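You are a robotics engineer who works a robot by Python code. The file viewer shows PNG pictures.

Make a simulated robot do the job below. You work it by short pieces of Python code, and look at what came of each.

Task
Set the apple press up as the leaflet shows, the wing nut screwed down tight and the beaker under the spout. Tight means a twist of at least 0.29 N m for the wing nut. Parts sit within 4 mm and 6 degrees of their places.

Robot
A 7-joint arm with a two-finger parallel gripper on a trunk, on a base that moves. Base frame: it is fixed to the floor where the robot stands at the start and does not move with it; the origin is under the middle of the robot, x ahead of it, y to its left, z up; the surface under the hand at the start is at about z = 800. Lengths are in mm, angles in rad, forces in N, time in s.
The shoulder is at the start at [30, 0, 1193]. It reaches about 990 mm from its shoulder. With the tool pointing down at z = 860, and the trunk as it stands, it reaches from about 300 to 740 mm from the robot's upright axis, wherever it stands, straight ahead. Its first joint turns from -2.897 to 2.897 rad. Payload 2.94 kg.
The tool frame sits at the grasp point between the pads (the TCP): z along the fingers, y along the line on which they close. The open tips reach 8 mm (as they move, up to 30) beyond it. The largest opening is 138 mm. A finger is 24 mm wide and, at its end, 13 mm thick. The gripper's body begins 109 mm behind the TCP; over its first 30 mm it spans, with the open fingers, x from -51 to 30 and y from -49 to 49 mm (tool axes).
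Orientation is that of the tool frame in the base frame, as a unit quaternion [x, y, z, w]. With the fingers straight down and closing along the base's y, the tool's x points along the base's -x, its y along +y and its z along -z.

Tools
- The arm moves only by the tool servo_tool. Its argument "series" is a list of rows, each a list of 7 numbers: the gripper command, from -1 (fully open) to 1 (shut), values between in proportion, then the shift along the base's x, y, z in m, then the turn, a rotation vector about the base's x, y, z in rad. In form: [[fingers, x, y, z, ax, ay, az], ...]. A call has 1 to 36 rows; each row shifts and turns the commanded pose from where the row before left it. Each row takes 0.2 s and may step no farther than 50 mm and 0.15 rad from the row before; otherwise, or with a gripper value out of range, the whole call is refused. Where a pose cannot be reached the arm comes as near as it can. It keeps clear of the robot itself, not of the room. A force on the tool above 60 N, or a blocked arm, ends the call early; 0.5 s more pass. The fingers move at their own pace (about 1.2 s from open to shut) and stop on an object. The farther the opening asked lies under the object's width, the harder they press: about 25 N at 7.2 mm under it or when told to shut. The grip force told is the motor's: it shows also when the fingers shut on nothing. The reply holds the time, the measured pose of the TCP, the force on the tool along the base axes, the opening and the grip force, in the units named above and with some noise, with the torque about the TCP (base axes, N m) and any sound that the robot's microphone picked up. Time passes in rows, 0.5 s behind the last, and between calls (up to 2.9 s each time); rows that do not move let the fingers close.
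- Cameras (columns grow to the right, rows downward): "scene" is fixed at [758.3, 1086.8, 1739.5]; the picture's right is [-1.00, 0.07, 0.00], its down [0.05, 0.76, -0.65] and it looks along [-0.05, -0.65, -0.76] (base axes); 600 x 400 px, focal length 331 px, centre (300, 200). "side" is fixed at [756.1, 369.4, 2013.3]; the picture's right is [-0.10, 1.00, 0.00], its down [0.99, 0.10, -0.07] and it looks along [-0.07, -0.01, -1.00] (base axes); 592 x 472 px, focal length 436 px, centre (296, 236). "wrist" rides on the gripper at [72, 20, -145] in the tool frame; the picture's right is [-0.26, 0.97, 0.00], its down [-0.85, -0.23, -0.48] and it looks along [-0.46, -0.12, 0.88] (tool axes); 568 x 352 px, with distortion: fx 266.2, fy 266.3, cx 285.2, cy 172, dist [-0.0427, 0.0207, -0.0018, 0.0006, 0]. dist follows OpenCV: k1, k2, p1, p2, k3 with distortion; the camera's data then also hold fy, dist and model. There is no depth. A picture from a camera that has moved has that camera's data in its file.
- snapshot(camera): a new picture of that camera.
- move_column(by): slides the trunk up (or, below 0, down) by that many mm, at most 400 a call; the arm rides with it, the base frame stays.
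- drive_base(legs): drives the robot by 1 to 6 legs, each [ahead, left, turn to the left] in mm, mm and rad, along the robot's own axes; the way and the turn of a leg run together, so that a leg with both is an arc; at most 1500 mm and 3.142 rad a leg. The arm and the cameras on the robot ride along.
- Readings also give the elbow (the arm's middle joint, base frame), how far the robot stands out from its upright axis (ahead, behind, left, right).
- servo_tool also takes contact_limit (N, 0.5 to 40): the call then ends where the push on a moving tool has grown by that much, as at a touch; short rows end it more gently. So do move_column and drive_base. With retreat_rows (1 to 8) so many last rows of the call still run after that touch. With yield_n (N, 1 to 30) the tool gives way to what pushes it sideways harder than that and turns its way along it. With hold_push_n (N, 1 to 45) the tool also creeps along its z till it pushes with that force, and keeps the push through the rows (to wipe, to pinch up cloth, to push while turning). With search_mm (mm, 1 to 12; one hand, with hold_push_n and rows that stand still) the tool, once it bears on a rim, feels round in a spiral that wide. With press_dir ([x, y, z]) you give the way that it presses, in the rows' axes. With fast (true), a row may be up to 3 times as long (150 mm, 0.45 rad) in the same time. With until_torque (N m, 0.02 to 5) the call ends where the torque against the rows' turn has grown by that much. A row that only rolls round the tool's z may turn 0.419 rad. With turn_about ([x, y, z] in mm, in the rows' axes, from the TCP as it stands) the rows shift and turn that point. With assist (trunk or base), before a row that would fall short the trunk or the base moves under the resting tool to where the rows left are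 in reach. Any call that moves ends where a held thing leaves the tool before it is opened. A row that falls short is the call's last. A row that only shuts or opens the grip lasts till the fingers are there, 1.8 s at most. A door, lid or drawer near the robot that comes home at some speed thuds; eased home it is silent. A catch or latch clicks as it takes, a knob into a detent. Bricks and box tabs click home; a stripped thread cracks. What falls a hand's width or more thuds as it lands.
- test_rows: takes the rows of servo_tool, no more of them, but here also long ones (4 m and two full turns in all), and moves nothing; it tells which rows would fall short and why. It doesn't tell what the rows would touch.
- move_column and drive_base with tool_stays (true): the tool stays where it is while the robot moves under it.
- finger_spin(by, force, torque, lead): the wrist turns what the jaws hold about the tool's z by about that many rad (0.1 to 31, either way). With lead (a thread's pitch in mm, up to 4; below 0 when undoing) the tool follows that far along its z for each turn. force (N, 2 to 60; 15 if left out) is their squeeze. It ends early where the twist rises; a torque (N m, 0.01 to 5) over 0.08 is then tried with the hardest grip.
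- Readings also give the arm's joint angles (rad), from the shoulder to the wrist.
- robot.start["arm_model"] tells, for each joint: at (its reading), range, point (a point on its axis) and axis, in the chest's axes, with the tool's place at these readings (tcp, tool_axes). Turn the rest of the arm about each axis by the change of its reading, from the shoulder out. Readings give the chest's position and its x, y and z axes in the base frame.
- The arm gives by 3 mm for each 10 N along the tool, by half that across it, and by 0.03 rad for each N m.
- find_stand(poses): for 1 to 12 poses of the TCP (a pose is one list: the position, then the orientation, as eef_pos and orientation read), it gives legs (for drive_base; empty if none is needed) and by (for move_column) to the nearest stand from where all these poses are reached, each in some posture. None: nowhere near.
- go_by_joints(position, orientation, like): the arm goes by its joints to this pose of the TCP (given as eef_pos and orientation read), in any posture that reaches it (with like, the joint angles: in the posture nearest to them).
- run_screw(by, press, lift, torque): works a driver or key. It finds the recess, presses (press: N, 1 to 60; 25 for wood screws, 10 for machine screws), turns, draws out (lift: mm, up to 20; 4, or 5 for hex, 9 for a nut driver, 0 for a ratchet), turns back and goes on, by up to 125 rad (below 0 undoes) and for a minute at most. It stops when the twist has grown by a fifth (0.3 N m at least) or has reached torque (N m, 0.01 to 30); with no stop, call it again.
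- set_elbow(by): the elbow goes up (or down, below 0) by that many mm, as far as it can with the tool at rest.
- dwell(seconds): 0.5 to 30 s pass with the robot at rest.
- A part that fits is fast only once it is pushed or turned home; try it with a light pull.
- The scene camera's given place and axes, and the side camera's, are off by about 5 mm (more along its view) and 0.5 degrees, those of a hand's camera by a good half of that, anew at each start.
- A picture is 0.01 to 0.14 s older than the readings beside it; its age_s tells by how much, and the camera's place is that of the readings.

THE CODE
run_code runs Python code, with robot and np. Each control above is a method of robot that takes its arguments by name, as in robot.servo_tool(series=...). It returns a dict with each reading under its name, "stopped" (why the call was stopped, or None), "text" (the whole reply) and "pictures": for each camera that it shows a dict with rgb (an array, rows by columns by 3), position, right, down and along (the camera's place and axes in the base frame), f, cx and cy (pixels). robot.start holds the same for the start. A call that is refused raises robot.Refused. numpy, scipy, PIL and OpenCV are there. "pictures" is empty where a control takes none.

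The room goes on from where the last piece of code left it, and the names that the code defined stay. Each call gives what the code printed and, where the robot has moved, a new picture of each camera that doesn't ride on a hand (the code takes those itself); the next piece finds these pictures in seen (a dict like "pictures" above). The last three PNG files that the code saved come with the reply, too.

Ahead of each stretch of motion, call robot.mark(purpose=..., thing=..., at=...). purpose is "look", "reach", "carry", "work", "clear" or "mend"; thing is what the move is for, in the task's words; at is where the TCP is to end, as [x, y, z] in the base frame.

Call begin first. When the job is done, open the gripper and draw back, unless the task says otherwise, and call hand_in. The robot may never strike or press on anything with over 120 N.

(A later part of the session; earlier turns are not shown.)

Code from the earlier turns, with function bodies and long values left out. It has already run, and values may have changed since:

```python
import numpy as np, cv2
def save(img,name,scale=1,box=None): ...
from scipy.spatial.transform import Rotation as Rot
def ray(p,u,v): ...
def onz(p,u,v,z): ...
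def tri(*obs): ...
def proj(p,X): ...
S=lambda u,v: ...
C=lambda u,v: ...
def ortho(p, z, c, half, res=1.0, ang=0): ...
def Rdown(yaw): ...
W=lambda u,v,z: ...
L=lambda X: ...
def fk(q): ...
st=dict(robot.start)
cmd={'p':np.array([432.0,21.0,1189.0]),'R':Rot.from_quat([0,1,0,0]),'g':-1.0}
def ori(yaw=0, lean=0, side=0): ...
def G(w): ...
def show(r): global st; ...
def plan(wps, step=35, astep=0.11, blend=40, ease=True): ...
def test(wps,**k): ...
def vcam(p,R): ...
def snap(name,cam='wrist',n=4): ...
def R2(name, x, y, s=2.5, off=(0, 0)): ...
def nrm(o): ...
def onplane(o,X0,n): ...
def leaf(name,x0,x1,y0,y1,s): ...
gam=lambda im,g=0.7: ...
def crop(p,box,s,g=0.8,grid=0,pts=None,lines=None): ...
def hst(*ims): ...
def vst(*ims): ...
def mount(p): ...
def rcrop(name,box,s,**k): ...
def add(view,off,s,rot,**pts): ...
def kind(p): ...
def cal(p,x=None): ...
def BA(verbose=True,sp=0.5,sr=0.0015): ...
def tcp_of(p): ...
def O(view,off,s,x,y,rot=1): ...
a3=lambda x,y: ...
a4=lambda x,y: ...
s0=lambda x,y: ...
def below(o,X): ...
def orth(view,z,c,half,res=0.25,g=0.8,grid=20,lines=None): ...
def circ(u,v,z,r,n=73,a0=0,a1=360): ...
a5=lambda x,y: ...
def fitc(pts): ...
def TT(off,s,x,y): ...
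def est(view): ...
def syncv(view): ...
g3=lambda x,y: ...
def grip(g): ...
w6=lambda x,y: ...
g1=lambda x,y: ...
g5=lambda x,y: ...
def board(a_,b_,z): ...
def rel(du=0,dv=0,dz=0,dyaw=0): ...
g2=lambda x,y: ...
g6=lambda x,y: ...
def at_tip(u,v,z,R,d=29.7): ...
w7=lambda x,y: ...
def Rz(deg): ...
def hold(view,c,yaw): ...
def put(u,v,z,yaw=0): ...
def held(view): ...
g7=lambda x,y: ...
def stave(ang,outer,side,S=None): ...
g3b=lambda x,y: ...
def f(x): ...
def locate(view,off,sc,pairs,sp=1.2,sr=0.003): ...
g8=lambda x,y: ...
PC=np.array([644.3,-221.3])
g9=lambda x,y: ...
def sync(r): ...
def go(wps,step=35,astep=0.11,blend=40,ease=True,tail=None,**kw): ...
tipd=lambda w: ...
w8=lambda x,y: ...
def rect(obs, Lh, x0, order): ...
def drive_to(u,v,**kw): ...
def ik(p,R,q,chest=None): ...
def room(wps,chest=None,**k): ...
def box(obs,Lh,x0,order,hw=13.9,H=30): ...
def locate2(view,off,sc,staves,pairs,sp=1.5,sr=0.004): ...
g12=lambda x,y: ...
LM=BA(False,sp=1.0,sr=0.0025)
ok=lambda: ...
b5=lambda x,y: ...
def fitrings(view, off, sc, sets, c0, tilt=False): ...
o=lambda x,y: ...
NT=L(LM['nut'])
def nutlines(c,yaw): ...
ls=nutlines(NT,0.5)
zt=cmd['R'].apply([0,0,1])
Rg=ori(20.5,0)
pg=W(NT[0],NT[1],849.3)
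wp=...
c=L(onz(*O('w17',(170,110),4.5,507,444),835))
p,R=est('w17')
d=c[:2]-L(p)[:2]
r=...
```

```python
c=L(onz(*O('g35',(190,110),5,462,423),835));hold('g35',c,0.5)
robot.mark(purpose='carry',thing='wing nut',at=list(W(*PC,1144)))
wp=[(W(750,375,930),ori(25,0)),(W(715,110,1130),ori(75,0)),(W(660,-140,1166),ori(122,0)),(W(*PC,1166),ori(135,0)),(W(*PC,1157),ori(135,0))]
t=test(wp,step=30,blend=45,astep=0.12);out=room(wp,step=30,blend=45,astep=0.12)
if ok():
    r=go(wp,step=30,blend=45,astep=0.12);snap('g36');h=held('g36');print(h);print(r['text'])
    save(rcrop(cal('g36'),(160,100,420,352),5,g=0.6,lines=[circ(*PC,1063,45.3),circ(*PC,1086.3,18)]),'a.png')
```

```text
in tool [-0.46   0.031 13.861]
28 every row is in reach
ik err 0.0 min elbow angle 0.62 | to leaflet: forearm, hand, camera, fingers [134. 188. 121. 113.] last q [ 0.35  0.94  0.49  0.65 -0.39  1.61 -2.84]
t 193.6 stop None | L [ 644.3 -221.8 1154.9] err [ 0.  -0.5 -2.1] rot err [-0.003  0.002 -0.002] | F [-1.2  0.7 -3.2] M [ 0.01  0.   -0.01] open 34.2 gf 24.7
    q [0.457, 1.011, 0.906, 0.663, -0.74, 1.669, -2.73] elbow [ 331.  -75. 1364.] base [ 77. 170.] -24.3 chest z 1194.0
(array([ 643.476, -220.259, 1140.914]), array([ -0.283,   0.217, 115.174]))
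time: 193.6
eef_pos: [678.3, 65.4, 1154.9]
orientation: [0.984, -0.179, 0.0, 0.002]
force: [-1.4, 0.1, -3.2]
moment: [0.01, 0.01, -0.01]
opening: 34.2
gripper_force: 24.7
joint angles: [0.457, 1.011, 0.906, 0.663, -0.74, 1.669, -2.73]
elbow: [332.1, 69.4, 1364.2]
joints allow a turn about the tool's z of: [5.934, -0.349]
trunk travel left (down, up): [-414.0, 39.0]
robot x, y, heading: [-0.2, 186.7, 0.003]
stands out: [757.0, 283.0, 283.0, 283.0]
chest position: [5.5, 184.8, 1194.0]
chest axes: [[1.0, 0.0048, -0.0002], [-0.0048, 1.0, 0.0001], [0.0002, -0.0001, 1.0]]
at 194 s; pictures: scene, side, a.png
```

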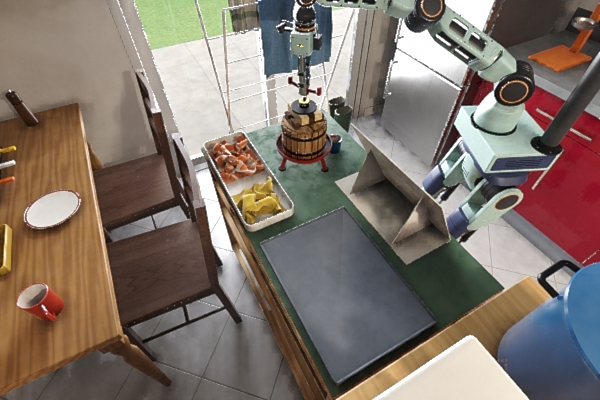

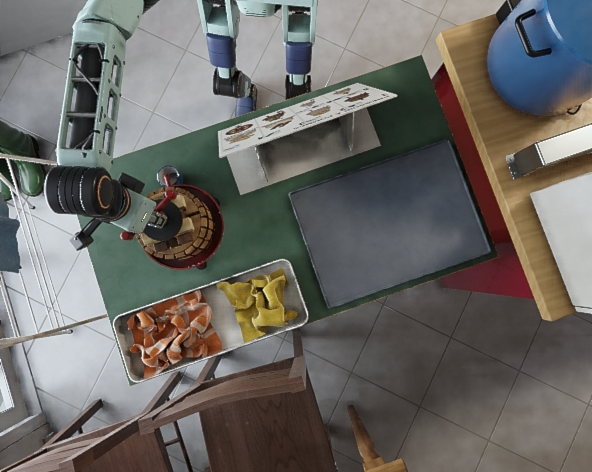

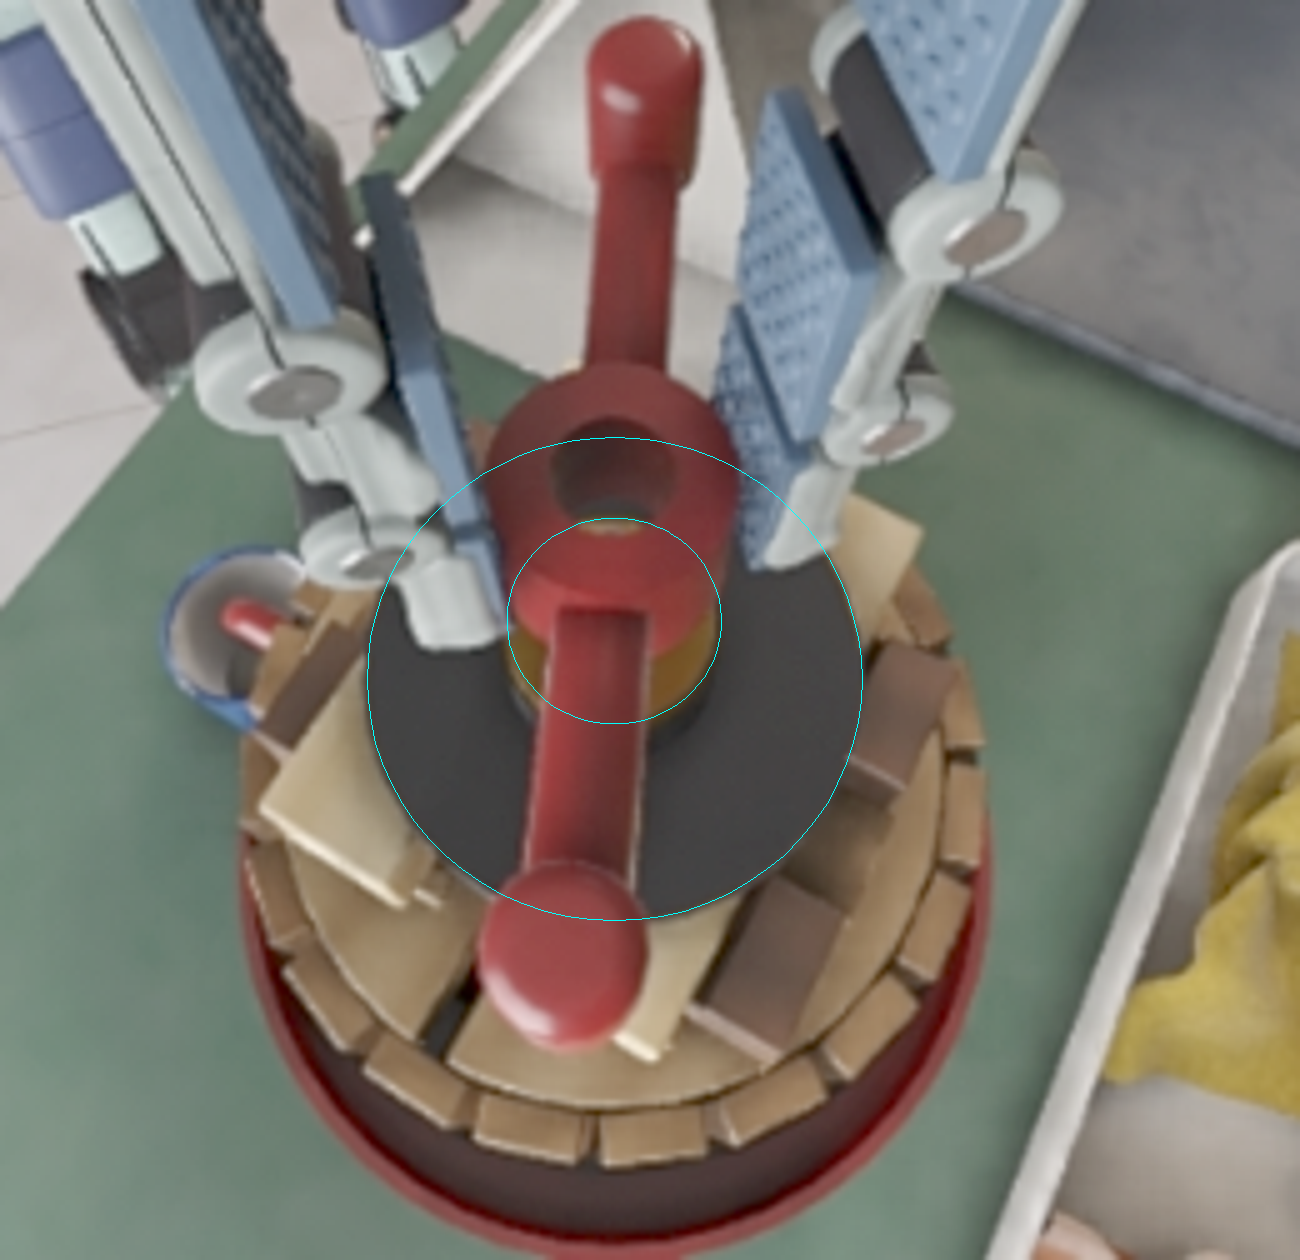

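```python
r=go([rel(0.5,-0.9,-2),rel(0.5,-0.9,-20)],step=3,blend=1,contact_limit=5)
snap('g37');print(held('g37'))
snap('scene4','scene',6)
save(hst(rcrop(cal('g37'),(190,100,390,330),4,g=0.6,lines=[circ(*PC,1063,45.3)]),crop(cal('scene4'),(280,70,330,130),14)),'a.png')
```

```text
t 195.9 stop stopped in row 9: the force on the tool changed by as much as was asked; the commanded pose now lies on the row's line, as far along as the tool got | L [ 644.  -222.1 1138.9] err [-0.8  0.1  0. ] rot err [-0.004  0.005 -0.   ] | F [-3.   1.1 -0.6] M [ 0.03  0.03 -0.03] open 34.2 gf 24.8
    q [0.475, 1.018, 0.902, 0.71, -0.735, 1.632, -2.716] elbow [ 324.  -77. 1364.] base [ 77. 170.] -24.3 chest z 1194.0
(array([ 641.906, -220.9  , 1126.168]), array([  0.017,  -0.101, 115.14 ]))
at 196 s; pictures: scene, side, a.png
```

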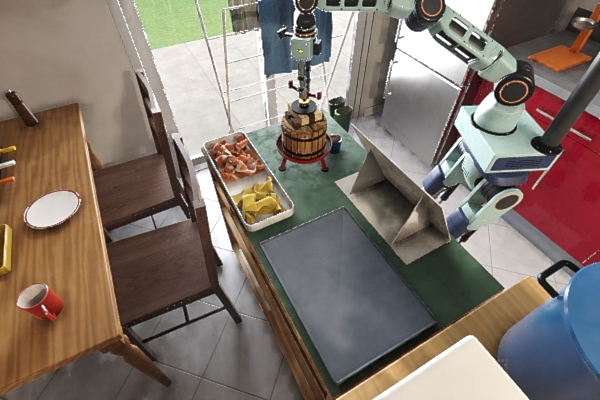

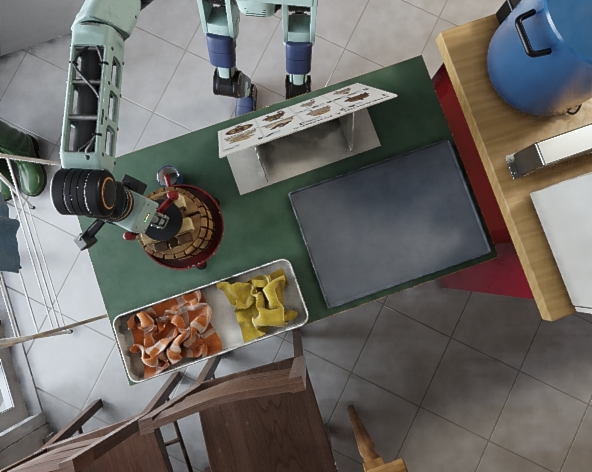

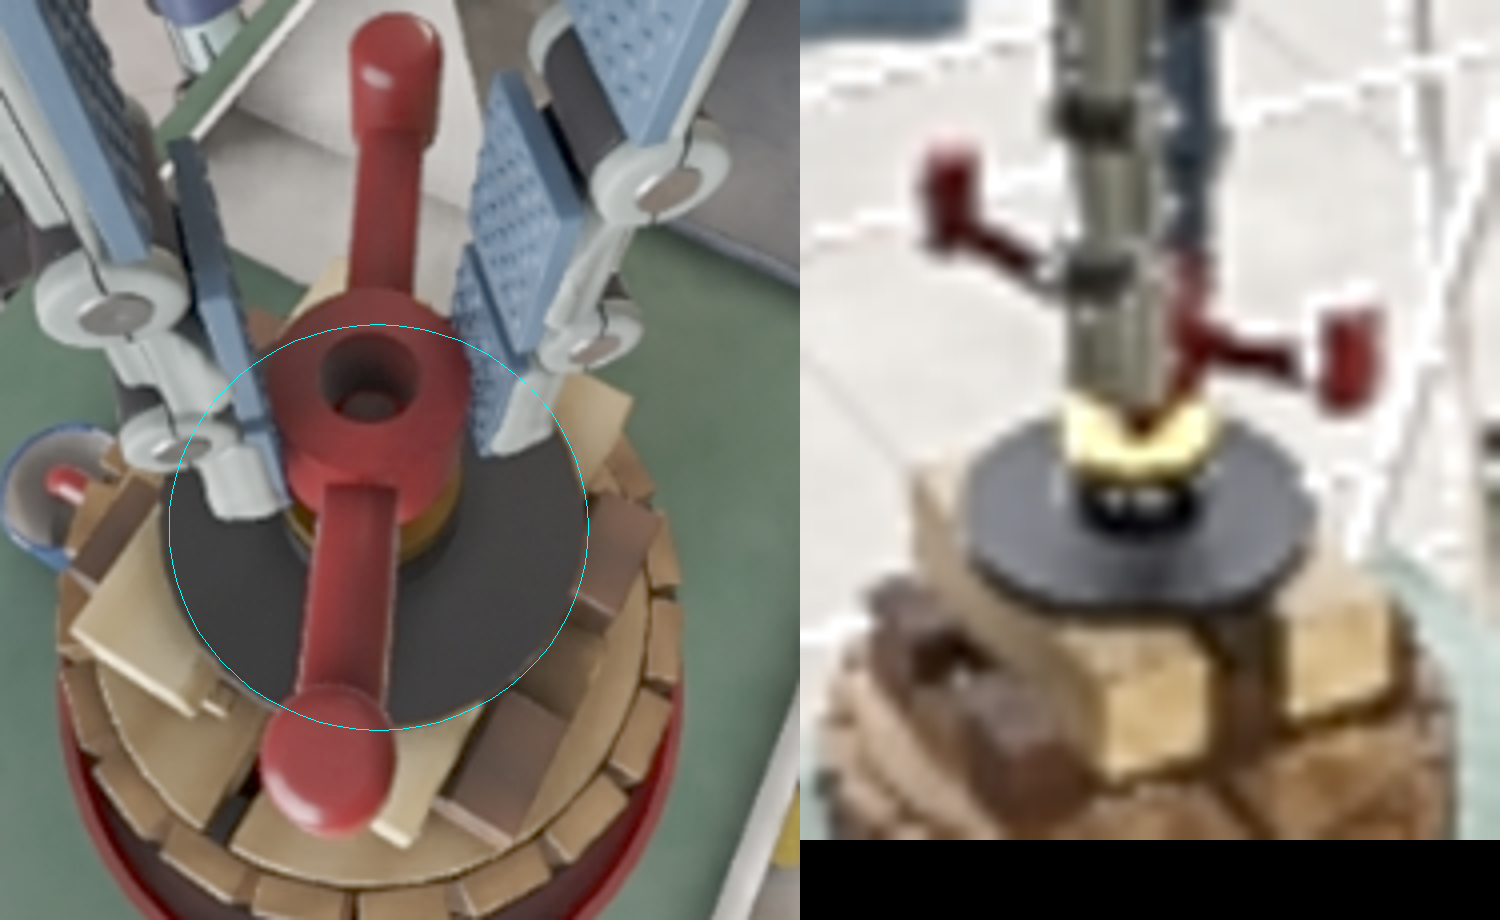

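```python
def roll_steps(ang,step):
    n=int(np.ceil(abs(ang)/step+1.5));w=np.minimum(1,np.minimum(np.arange(1,n+1),np.arange(n,0,-1))/2.4);return w/w.sum()*ang
def yaw_of(r):
    x=L(Rot.from_quat(r['orientation']).apply([-1,0,0]));return np.degrees(np.arctan2(x[1],x[0]))
def turn(ang,step=0.33,first=None,**kw):
    # ang>0: clockwise seen from above
    q7=st['joint angles'][6]
    rows=([[cmd['g'],*(np.array(first)/1000),0,0,0]] if first is not None else [])+[[cmd['g'],0,0,0,0,0,-float(a)] for a in roll_steps(ang,step)]
    r=robot.servo_tool(series=[[float(x) for x in row] for row in rows],**kw)
    if first is not None: cmd['p']=cmd['p']+first
    cmd['p']=np.r_[cmd['p'][:2],r['eef_pos'][2]]
    cmd['R']=ori(yaw_of(r),0) if r['stopped'] else Rot.from_euler('z',-ang)*cmd['R']
    show(r);print('    turned',round(r['joint angles'][6]-q7,2),'yaw',round(yaw_of(r),1));print('   ',[l for l in r['text'].split('\n') if not l.startswith(('time','eef','orient','force','moment','opening','gripper','joint a','elbow','trunk','robot x','stands','chest'))])
    return r
robot.mark(purpose='work',thing='wing nut',at=list(W(*PC,1128)))
r=turn(5.62,first=W(-0.6,0.2,0),hold_push_n=3,until_torque=0.33)
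snap('g38');print(held('g38'))
save(rcrop(cal('g38'),(170,100,410,340),4,g=0.6,lines=[circ(*PC,1063,45.3)]),'a.png')
```

```text
t 200.3 stop None | L [ 643.4 -221.2 1135.3] err [-0.8  0.8  0. ] rot err [ 0.001  0.002 -0.   ] | F [-2.4  2.9 -0.7] M [-0.02  0.02  0.07] open 34.2 gf 24.9
    q [0.164, 0.899, -0.07, 0.728, 0.056, 1.52, 2.632] elbow [ 359.  -16. 1394.] base [ 77. 170.] -24.3 chest z 1194.0
    turned 5.35 yaw 173.0
    ["joints allow a turn about the tool's z of: [0.349, -5.934]"]
(array([ 642.49 , -220.042, 1121.368]), array([  0.101,  -0.497, 153.048]))
at 200 s; pictures: scene, side, a.png
```

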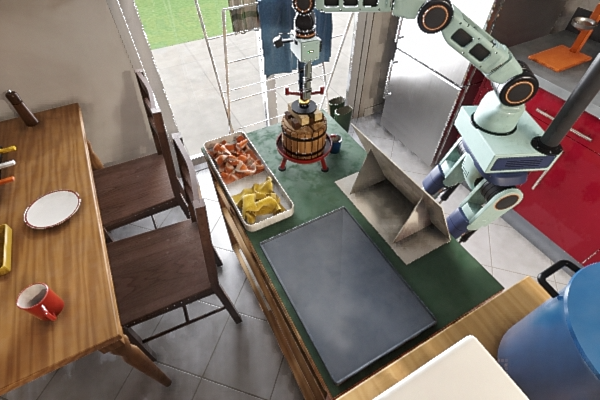

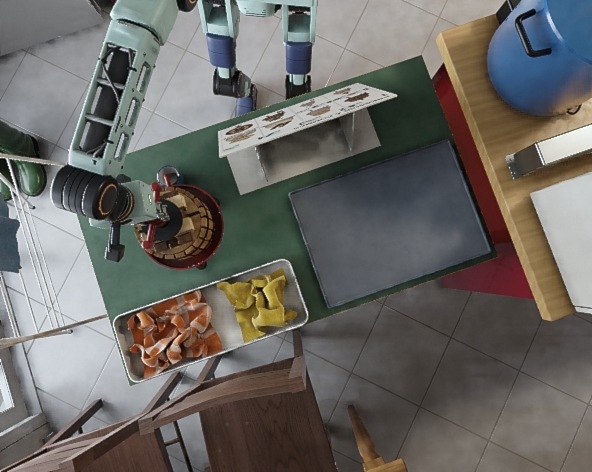

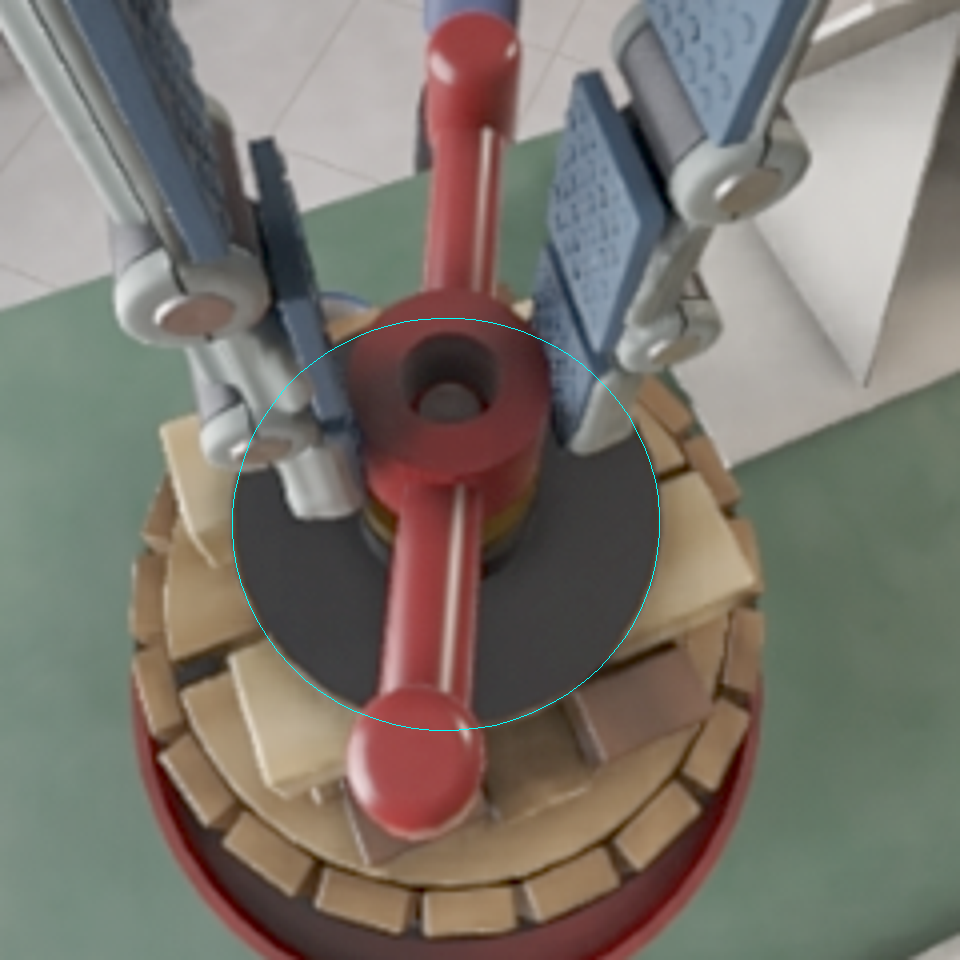

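```python
def rewind(ang,dxy=(0,0),lift=21):
    g=G(46);d=W(dxy[0],dxy[1],lift)/1000
    rows=[[g,0,0,0,0,0,0]]+[[g,*(d*k),0,0,0] for k in (0.4,0.45,0.15)]+[[g,0,0,0,0,0,float(a)] for a in roll_steps(ang,0.41)]
    r=robot.servo_tool(series=[[float(x) for x in row] for row in rows])
    cmd['g']=g;cmd['p']=cmd['p']+d*1000;cmd['R']=Rot.from_euler('z',ang)*cmd['R'];show(r)
    if r['stopped'] or 'heard' in r['text']: print(r['text'])
    return r
r=rewind(np.radians(335),(-0.6,0.7))
snap('w18')
save(rcrop(cal('w18'),(170,100,410,340),4,g=0.6,lines=nutlines([*PC,1121.4],153)),'a.png')
```

```text
t 205.0 stop None | L [ 642.8 -221.4 1155.6] err [-0.8 -0.1 -0.7] rot err [0.001 0.006 0.001] | F [0.4 0.1 0.3] M [ 0.04  0.01 -0.03] open 45.7 gf 0.1
    q [0.415, 0.977, 0.73, 0.651, -0.588, 1.648, -3.004] elbow [ 336.  -64. 1374.] base [ 77. 170.] -24.3 chest z 1193.0
at 205 s; pictures: scene, side, a.png
```

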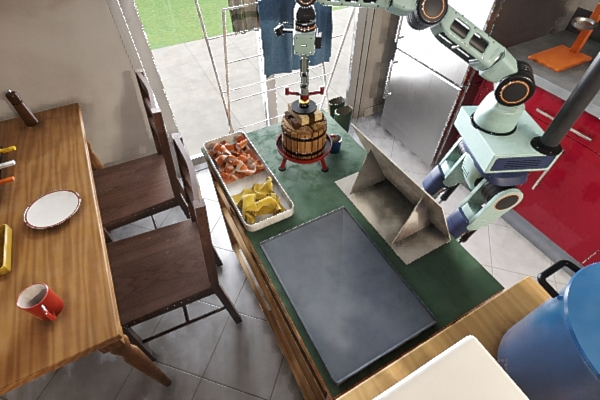

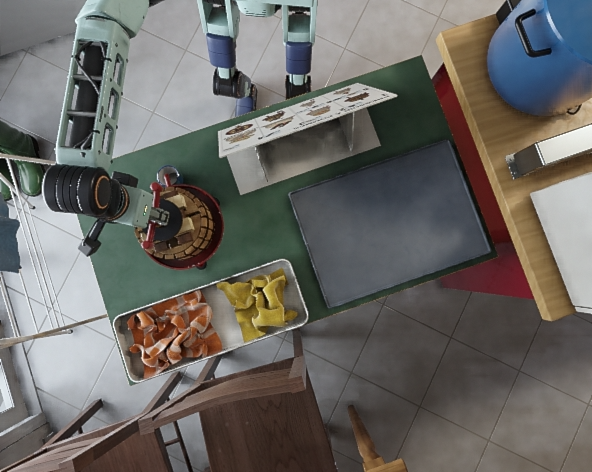

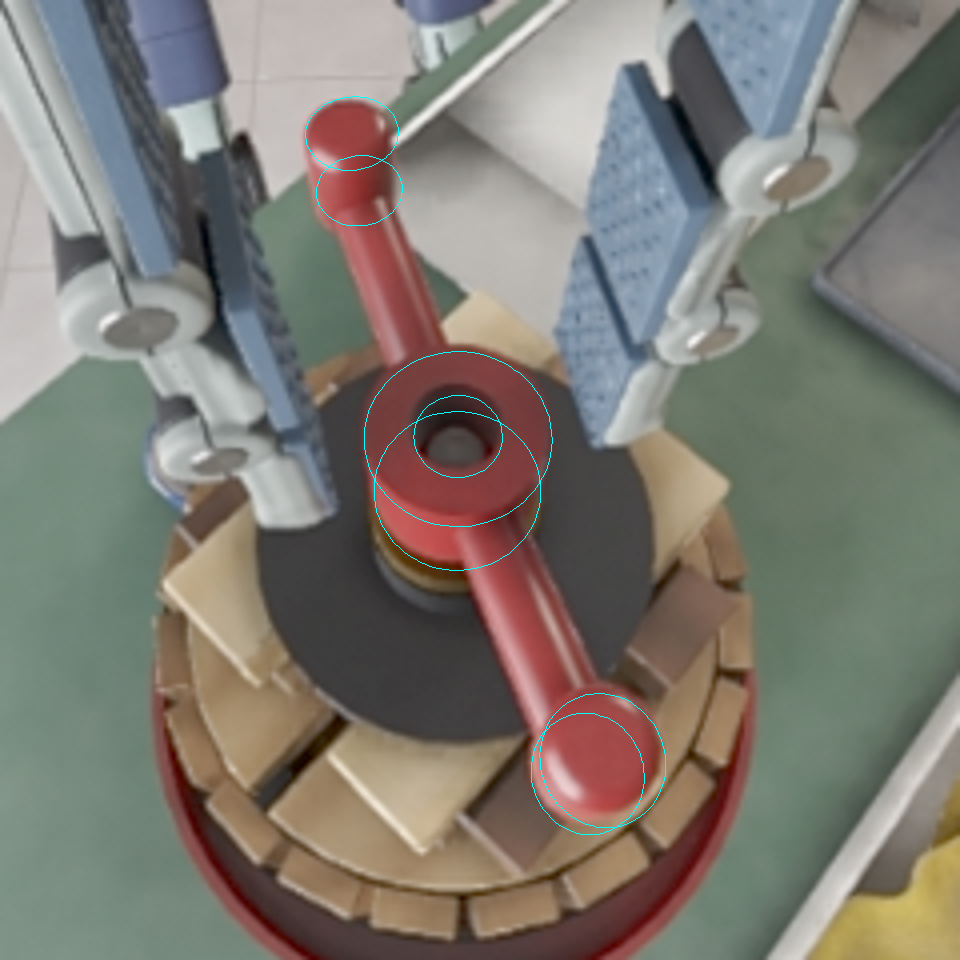

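```python
def off(view,xy,z):
    c=L(onz(*O(view,(170,100),4,*xy),z));p,R=est(view);d=c-L(p);print('hub from TCP',d);return d
d=off('w18',(455,427),est('w18')[0][2]-13.9-20.5)
r=go([rel(*np.clip(d[:2]*0.7,-1,1),-21)],step=9,contact_limit=5)
if not r['stopped']:
    r=grip(G(20))
    r=turn(5.95,hold_push_n=3,until_torque=0.33)
    snap('g39');print(held('g39'))
    save(rcrop(cal('g39'),(170,100,410,340),4,g=0.6,lines=[circ(*PC,1063,45.3)]),'a.png')
```

```text
hub from TCP [  0.218   0.888 -34.4  ]
t 206.4 stop None | L [ 643.3 -221.3 1135.3] err [-0.4 -0.6  0. ] rot err [ 0.     0.004 -0.003] | F [-0.1 -0.  -0.2] M [-0.01 -0.02 -0.01] open 45.7 gf 0.1
    q [0.45, 0.984, 0.773, 0.73, -0.621, 1.592, -2.967] elbow [ 330.  -73. 1376.] base [ 77. 170.] -24.3 chest z 1194.6
t 207.2 stop None | L [ 643.4 -221.2 1135.1] err [-0.4 -0.5 -0.2] rot err [-0.001  0.007 -0.003] | F [-0.5  0.   0. ] M [0.01 0.03 0.01] open 33.0 gf 24.9
    q [0.449, 0.984, 0.773, 0.731, -0.623, 1.59, -2.967] elbow [ 330.  -73. 1376.] base [ 77. 170.] -24.3 chest z 1194.6
t 211.8 stop None | L [ 643.9 -221.  1130.3] err [ 0.2 -0.4  0. ] rot err [-0.003 -0.003 -0.008] | F [ 2.7 -2.2  2.4] M [-0.03 -0.05  0.03] open 32.4 gf 25.2
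    q [0.087, 0.895, -0.262, 0.766, 0.202, 1.494, 2.684] elbow [ 372.   -2. 1394.] base [ 77. 170.] -24.3 chest z 1194.6
    turned 5.65 yaw 166.6
    ["joints allow a turn about the tool's z of: [0.349, -5.934]"]
(array([ 644.428, -219.978, 1115.998]), array([ -0.446,  -0.133, 146.741]))
at 212 s; pictures: scene, side, a.png
```

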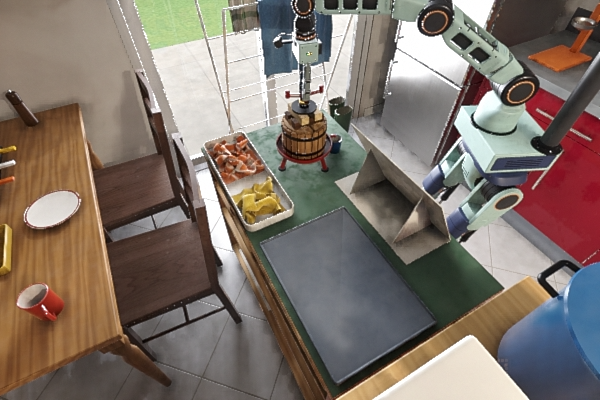

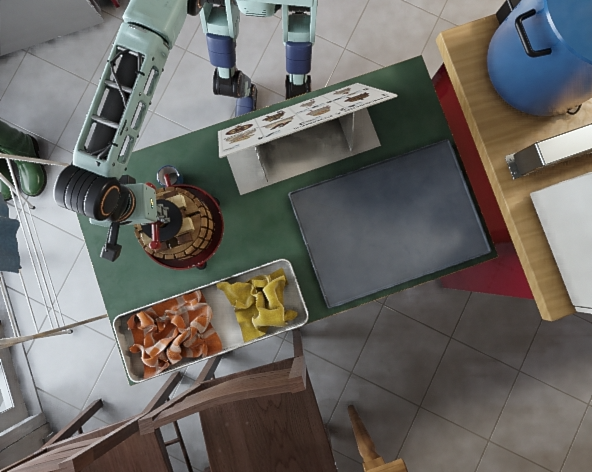

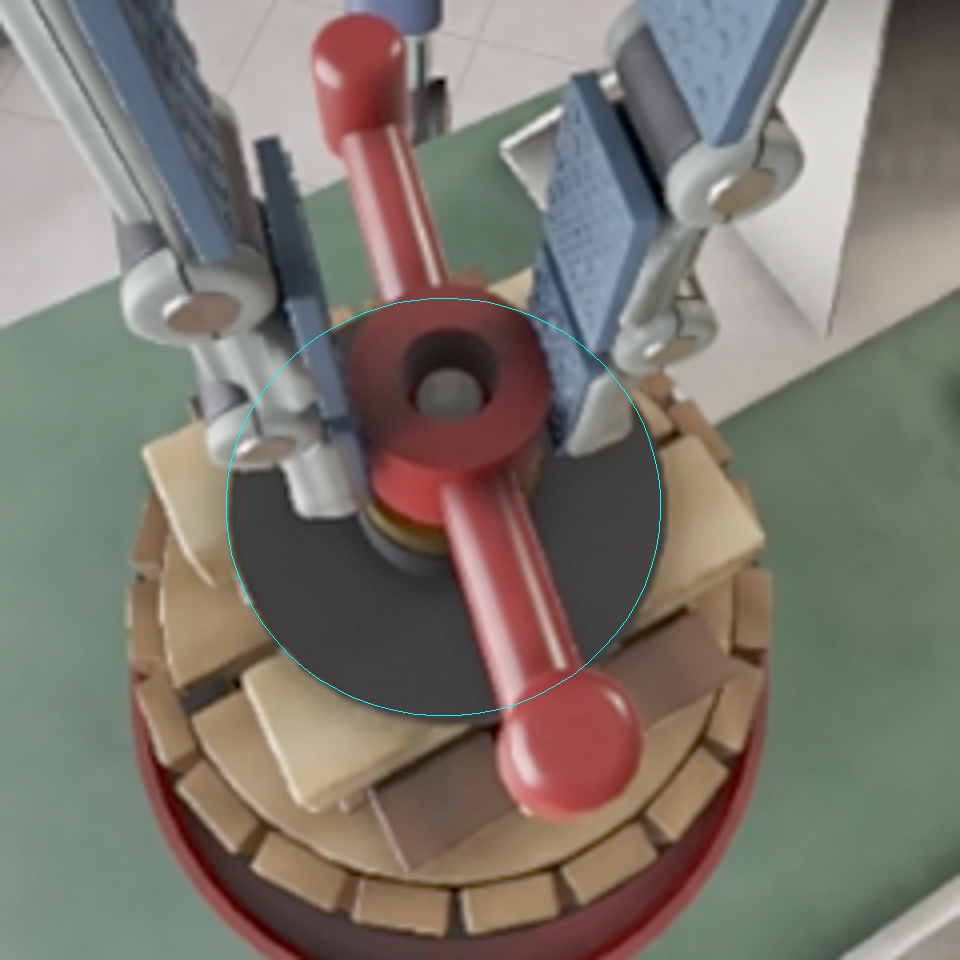

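```python
r=rewind(np.radians(339),(0.2,0))
snap('w19')
save(rcrop(cal('w19'),(170,100,410,340),3,g=0.6,lines=nutlines([*PC,1117.5],171.6)),'a.png')
if not r['stopped']:
    r=go([rel(0,0,-21)],step=9,contact_limit=4)
    if not r['stopped']:
        r=grip(G(20));q7=r['joint angles'][6];y0=yaw_of(r)
        steps=[0.12,0.24]+[0.3]*5+[0.24,0.18,0.15]+[0.14]*25
        print(sum(steps))
        r=robot.servo_tool(series=[[cmd['g'],0,0,0,0,0,-a] for a in steps],hold_push_n=2,until_torque=0.16)
        cmd['p']=np.r_[cmd['p'][:2],r['eef_pos'][2]];cmd['R']=ori(yaw_of(r),0);show(r);print(r['text']);print('turned',(y0-yaw_of(r))%360)
        snap('g40');save(rcrop(cal('g40'),(170,100,410,340),4,g=0.6,lines=[circ(*PC,1063,45.3)]),'b.png')
```

```text
t 216.7 stop None | L [ 643.6 -219.3 1148.6] err [-0.3  1.4 -2.7] rot err [-0.001  0.01   0.002] | F [-0.1  0.4  0.5] M [-0.    0.01  0.01] open 45.9 gf 0.1
    q [0.394, 0.956, 0.641, 0.681, -0.515, 1.613, -2.983] elbow [ 336.  -56. 1380.] base [ 77. 170.] -24.3 chest z 1194.6
t 218.2 stop None | L [ 642.7 -221.6 1127.4] err [-1.3 -0.9 -2.9] rot err [-0.002  0.008 -0.004] | F [ 0.2  0.2 -0.8] M [ 0.03 -0.01  0.01] open 45.9 gf 0.1
    q [0.412, 0.958, 0.637, 0.749, -0.513, 1.552, -2.965] elbow [ 333.  -63. 1381.] base [ 77. 170.] -24.3 chest z 1194.6
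t 218.9 stop None | L [ 642.6 -221.8 1127.5] err [-1.4 -1.2 -2.8] rot err [-0.002  0.008 -0.004] | F [-0.4 -0.  -0.4] M [-0.04  0.02 -0.02] open 34.2 gf 24.9
    q [0.412, 0.958, 0.637, 0.749, -0.513, 1.552, -2.965] elbow [ 333.  -63. 1381.] base [ 77. 170.] -24.3 chest z 1194.6
5.930000000000001
t 226.3 stop None | L [ 642.5 -220.3 1124.9] err [-1.4  0.4  0. ] rot err [-0.001  0.003  0.   ] | F [-0.3 -0.3  1.1] M [-0.02 -0.05  0.08] open 33.6 gf 25.0
    q [0.042, 0.909, -0.379, 0.778, 0.293, 1.492, 2.653] elbow [ 374.    9. 1390.] base [ 77. 170.] -24.3 chest z 1194.6
time: 226.3
eef_pos: [676.0, 66.0, 1124.9]
orientation: [0.996, 0.094, -0.001, 0.001]
force: [-0.1, -0.4, 1.1]
moment: [0.0, -0.05, 0.08]
opening: 33.6
gripper_force: 25.0
joint angles: [0.042, 0.909, -0.379, 0.778, 0.293, 1.492, 2.653]
elbow: [336.5, 163.7, 1390.1]
joints allow a turn about the tool's z of: [0.349, -5.934]
trunk travel left (down, up): [-415.0, 38.0]
robot x, y, heading: [-0.2, 186.7, 0.003]
stands out: [770.0, 283.0, 283.0, 283.0]
chest position: [5.1, 184.6, 1194.6]
chest axes: [[1.0, 0.0048, 0.0001], [-0.0048, 1.0, 0.0001], [-0.0001, -0.0001, 1.0]]
turned 339.5746358366623
at 226 s; pictures: scene, side, a.png, b.png
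```

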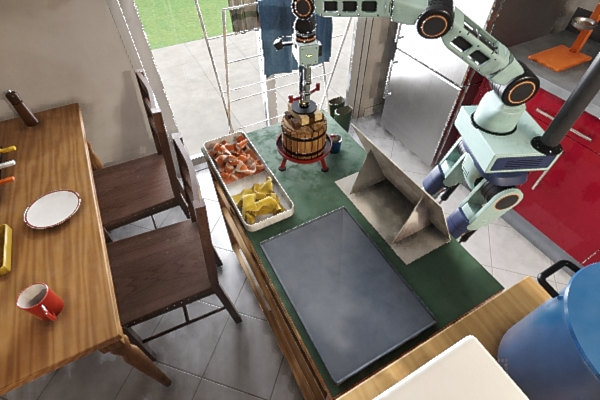

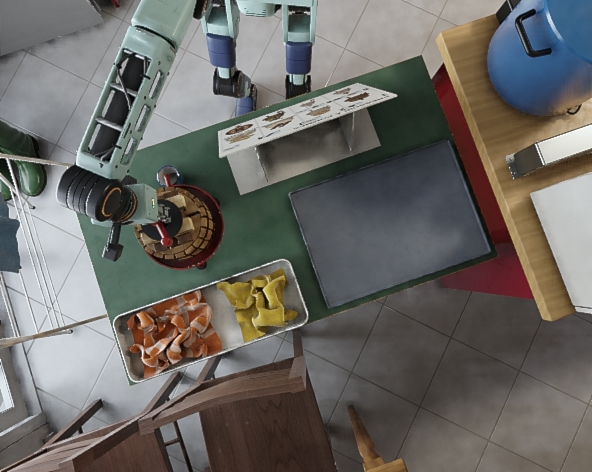

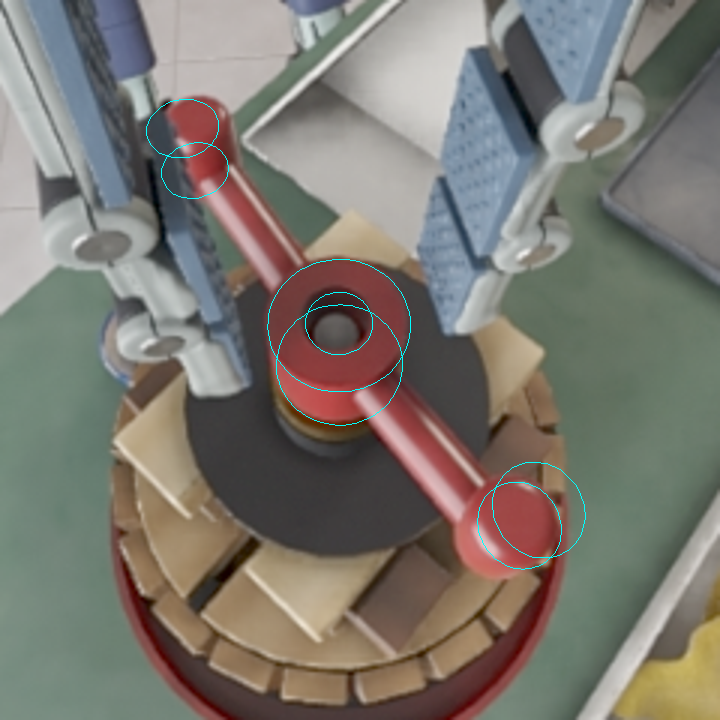

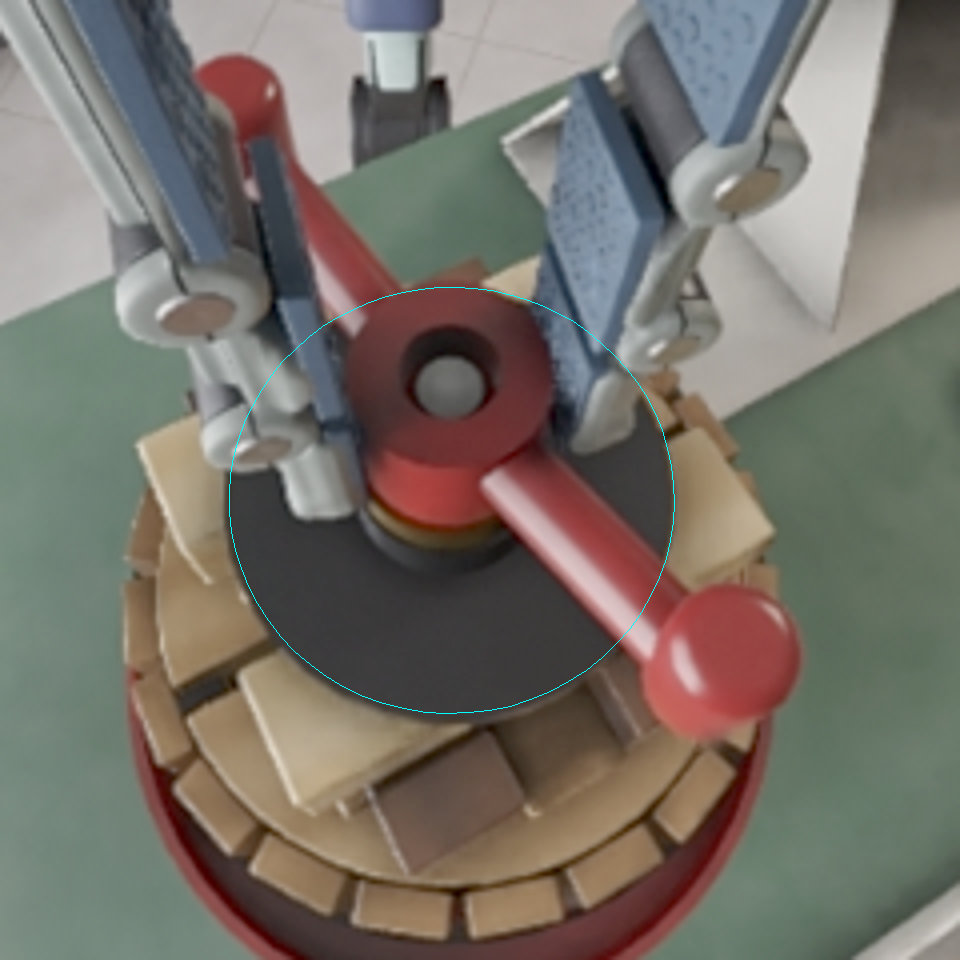

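```python
def nutyaw(view,a,b,z=1128.5,off=(170,100),s=4):
    p,q=L(onz(*O(view,off,s,*a),z)),L(onz(*O(view,off,s,*b),z));d=q-p;y=np.degrees(np.arctan2(d[1],d[0]));print('nut yaw',y.round(1),'span',np.linalg.norm(d).round(1),'mid',((p+q)/2).round(1));return y
ny=nutyaw('g40',(738,645),(238,86));o_=(yaw_of(st)-ny+90)%180-90;print('offset',o_)
r=rewind(np.radians(180-o_),(0.3,0),lift=23)
snap('w20')
save(rcrop(cal('w20'),(170,100,410,340),3,g=0.6,lines=nutlines([*PC,1114],ny)),'a.png')
if not r['stopped']:
    r=go([rel(0,0,-21)],step=9,contact_limit=4)
    if not r['stopped']:
        r=grip(1.0);y0=yaw_of(r)
        r=robot.servo_tool(series=[[1.0,0,0,0,0,0,-0.07]]*30,hold_push_n=2,until_torque=0.38)
        cmd['p']=np.r_[cmd['p'][:2],r['eef_pos'][2]];cmd['R']=ori(yaw_of(r),0);show(r);print(r['text']);print('turned',(y0-yaw_of(r))%360)
        snap('g41');save(rcrop(cal('g41'),(170,100,410,340),4,g=0.6,lines=[circ(*PC,1063,45.3)]),'b.png')
```

```text
nut yaw -170.5 span 119.2 mid [ 643.7 -220.8 1128.5]
offset -23.247060121100674
t 230.1 stop None | L [ 643.  -221.2 1147. ] err [-1.3 -0.5 -0.9] rot err [-0.001 -0.004 -0.001] | F [ 0.2 -0.8  0. ] M [ 0.03 -0.01  0.  ] open 46.5 gf 0.1
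    q [0.251, 0.897, 0.171, 0.703, -0.129, 1.545, -0.733] elbow [ 348.  -32. 1394.] base [ 77. 170.] -24.3 chest z 1194.6
t 231.4 stop None | L [ 642.7 -221.3 1125.8] err [-1.5 -0.6 -1.1] rot err [ 0.002 -0.002 -0.001] | F [ 0.3 -0.3  1.1] M [ 0.02 -0.01  0.  ] open 46.5 gf 0.1
    q [0.257, 0.89, 0.171, 0.775, -0.129, 1.48, -0.726] elbow [ 348.  -27. 1393.] base [ 77. 170.] -24.3 chest z 1194.6
t 232.2 stop None | L [ 642.6 -221.5 1126.1] err [-1.7 -0.8 -0.8] rot err [ 0.001 -0.004 -0.001] | F [ 0.  -0.7 -0.3] M [-0.01  0.   -0.03] open 32.3 gf 25.2
    q [0.257, 0.89, 0.169, 0.777, -0.129, 1.48, -0.726] elbow [ 348.  -27. 1393.] base [ 77. 170.] -24.3 chest z 1194.6
t 237.8 stop stopped in row 24: the torque grew by the amount asked; the commanded pose is now the measured one | L [ 642.5 -220.6 1125.5] err [-1.8  0.1  0. ] rot err [-0.003 -0.002  0.   ] | F [-1.2 -0.1  0.9] M [-0.07  0.04 -0.07] open 32.3 gf 25.1
    q [0.143, 0.885, -0.113, 0.785, 0.084, 1.47, 0.815] elbow [ 362.  -10. 1397.] base [ 77. 170.] -24.3 chest z 1194.6
time: 237.8
eef_pos: [676.1, 65.7, 1125.5]
orientation: [0.494, 0.87, 0.0, 0.002]
force: [-1.0, -0.6, 0.9]
moment: [-0.08, 0.01, -0.07]
opening: 32.3
gripper_force: 25.1
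joint angles: [0.143, 0.885, -0.113, 0.785, 0.084, 1.47, 0.815]
elbow: [333.2, 141.3, 1396.9]
joints allow a turn about the tool's z of: [2.269, -4.014]
trunk travel left (down, up): [-415.0, 38.0]
robot x, y, heading: [-0.2, 186.7, 0.003]
stands out: [727.0, 283.0, 283.0, 283.0]
chest position: [5.1, 184.6, 1194.6]
chest axes: [[1.0, 0.0049, 0.0001], [-0.0049, 1.0, 0.0001], [-0.0001, -0.0001, 1.0]]
stopped in row 24: the torque grew by the amount asked; the commanded pose is now the measured one
turned 93.1467826943464
at 238 s; pictures: scene, side, a.png, b.png
```

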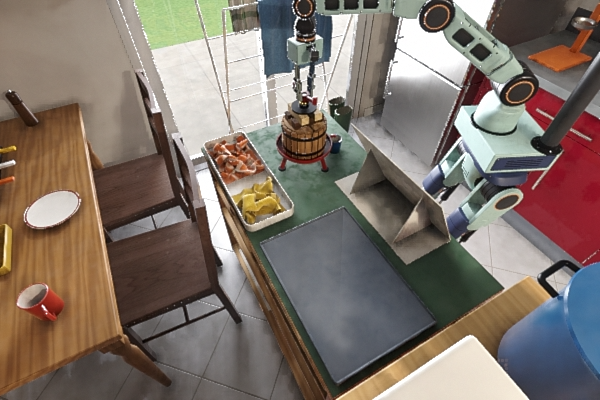

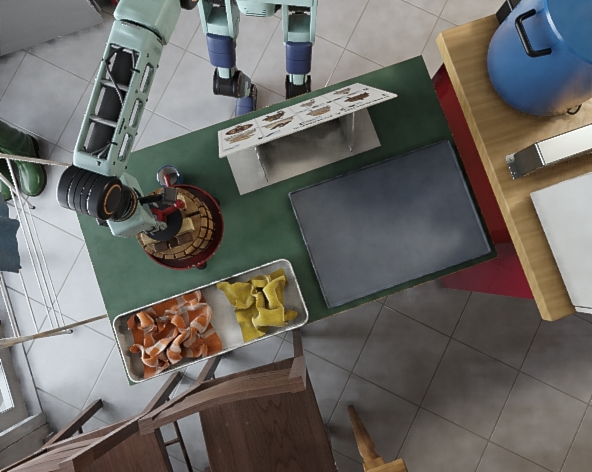

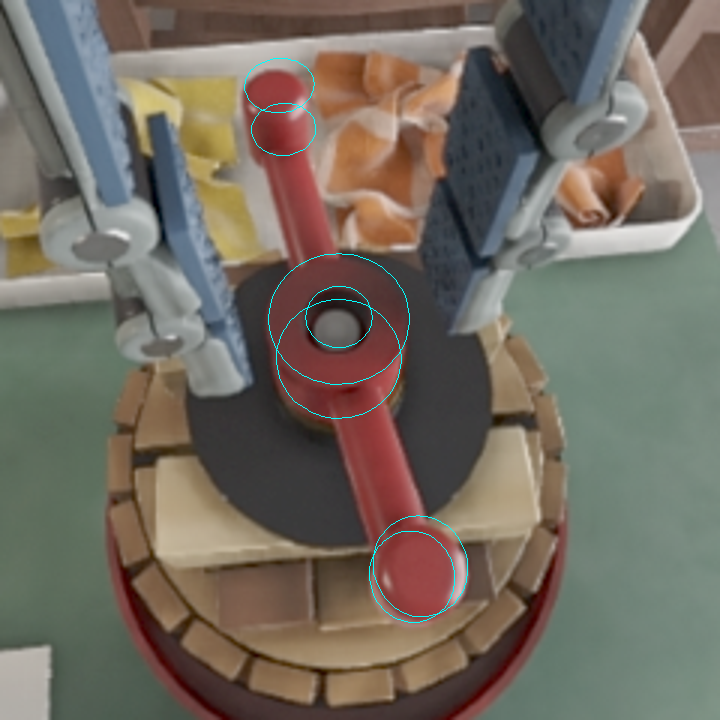

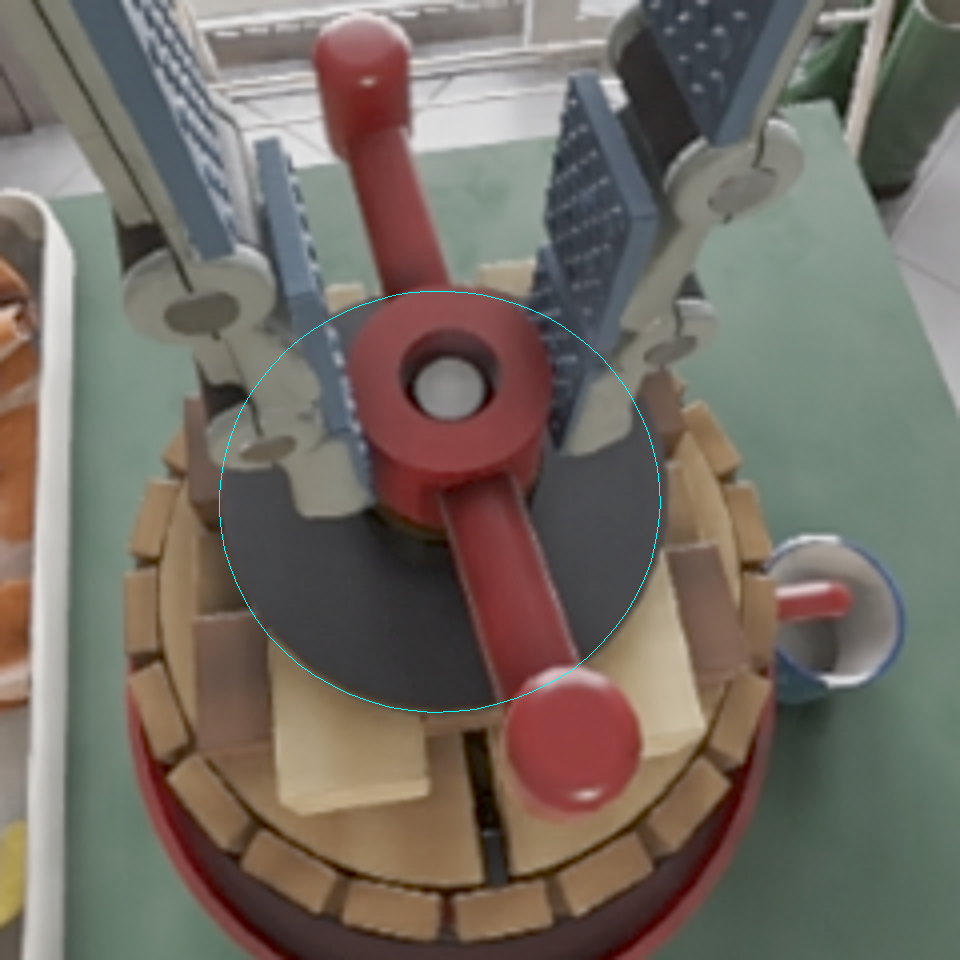

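```python
y0=yaw_of(st)
r=robot.servo_tool(series=[[1.0,0,0,0,0,0,-0.006]]*5+[[1.0,0,0,0,0,0,0]]*2,until_torque=0.58)
cmd['R']=ori(yaw_of(r),0) if r['stopped'] else Rot.from_euler('z',-0.03)*cmd['R']
show(r);print(r['text']);print('turned',y0-yaw_of(r))
snap('g42');save(hst(rcrop('g41',(170,100,410,340),3,g=0.6),rcrop('g42',(170,100,410,340),3,g=0.6)),'a.png')
```

```text
t 240.5 stop None | L [ 642.5 -220.6 1125.5] err [-1.8  0.1  0. ] rot err [-0.005 -0.003  0.013] | F [-0.1 -0.9  1.2] M [ 0.03 -0.09  0.24] open 32.3 gf 25.2
    q [0.141, 0.885, -0.117, 0.785, 0.086, 1.47, 0.833] elbow [ 362.  -10. 1397.] base [ 77. 170.] -24.3 chest z 1194.6
time: 240.5
eef_pos: [676.1, 65.7, 1125.5]
orientation: [0.501, 0.865, 0.0, 0.003]
force: [0.3, -0.8, 1.2]
mean force: [-0.15, -0.5, 0.2]
moment: [0.06, -0.07, 0.24]
opening: 32.3
gripper_force: 25.2
joint angles: [0.141, 0.885, -0.117, 0.785, 0.086, 1.47, 0.833]
elbow: [333.2, 141.3, 1396.9]
joints allow a turn about the tool's z of: [2.269, -4.014]
trunk travel left (down, up): [-415.0, 38.0]
robot x, y, heading: [-0.2, 186.7, 0.003]
stands out: [727.0, 283.0, 283.0, 283.0]
chest position: [5.2, 184.7, 1194.6]
chest axes: [[1.0, 0.0048, 0.0], [-0.0048, 1.0, 0.0], [0.0, 0.0, 1.0]]
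turned 0.9810876391259882
at 241 s; pictures: scene, side, a.png
```

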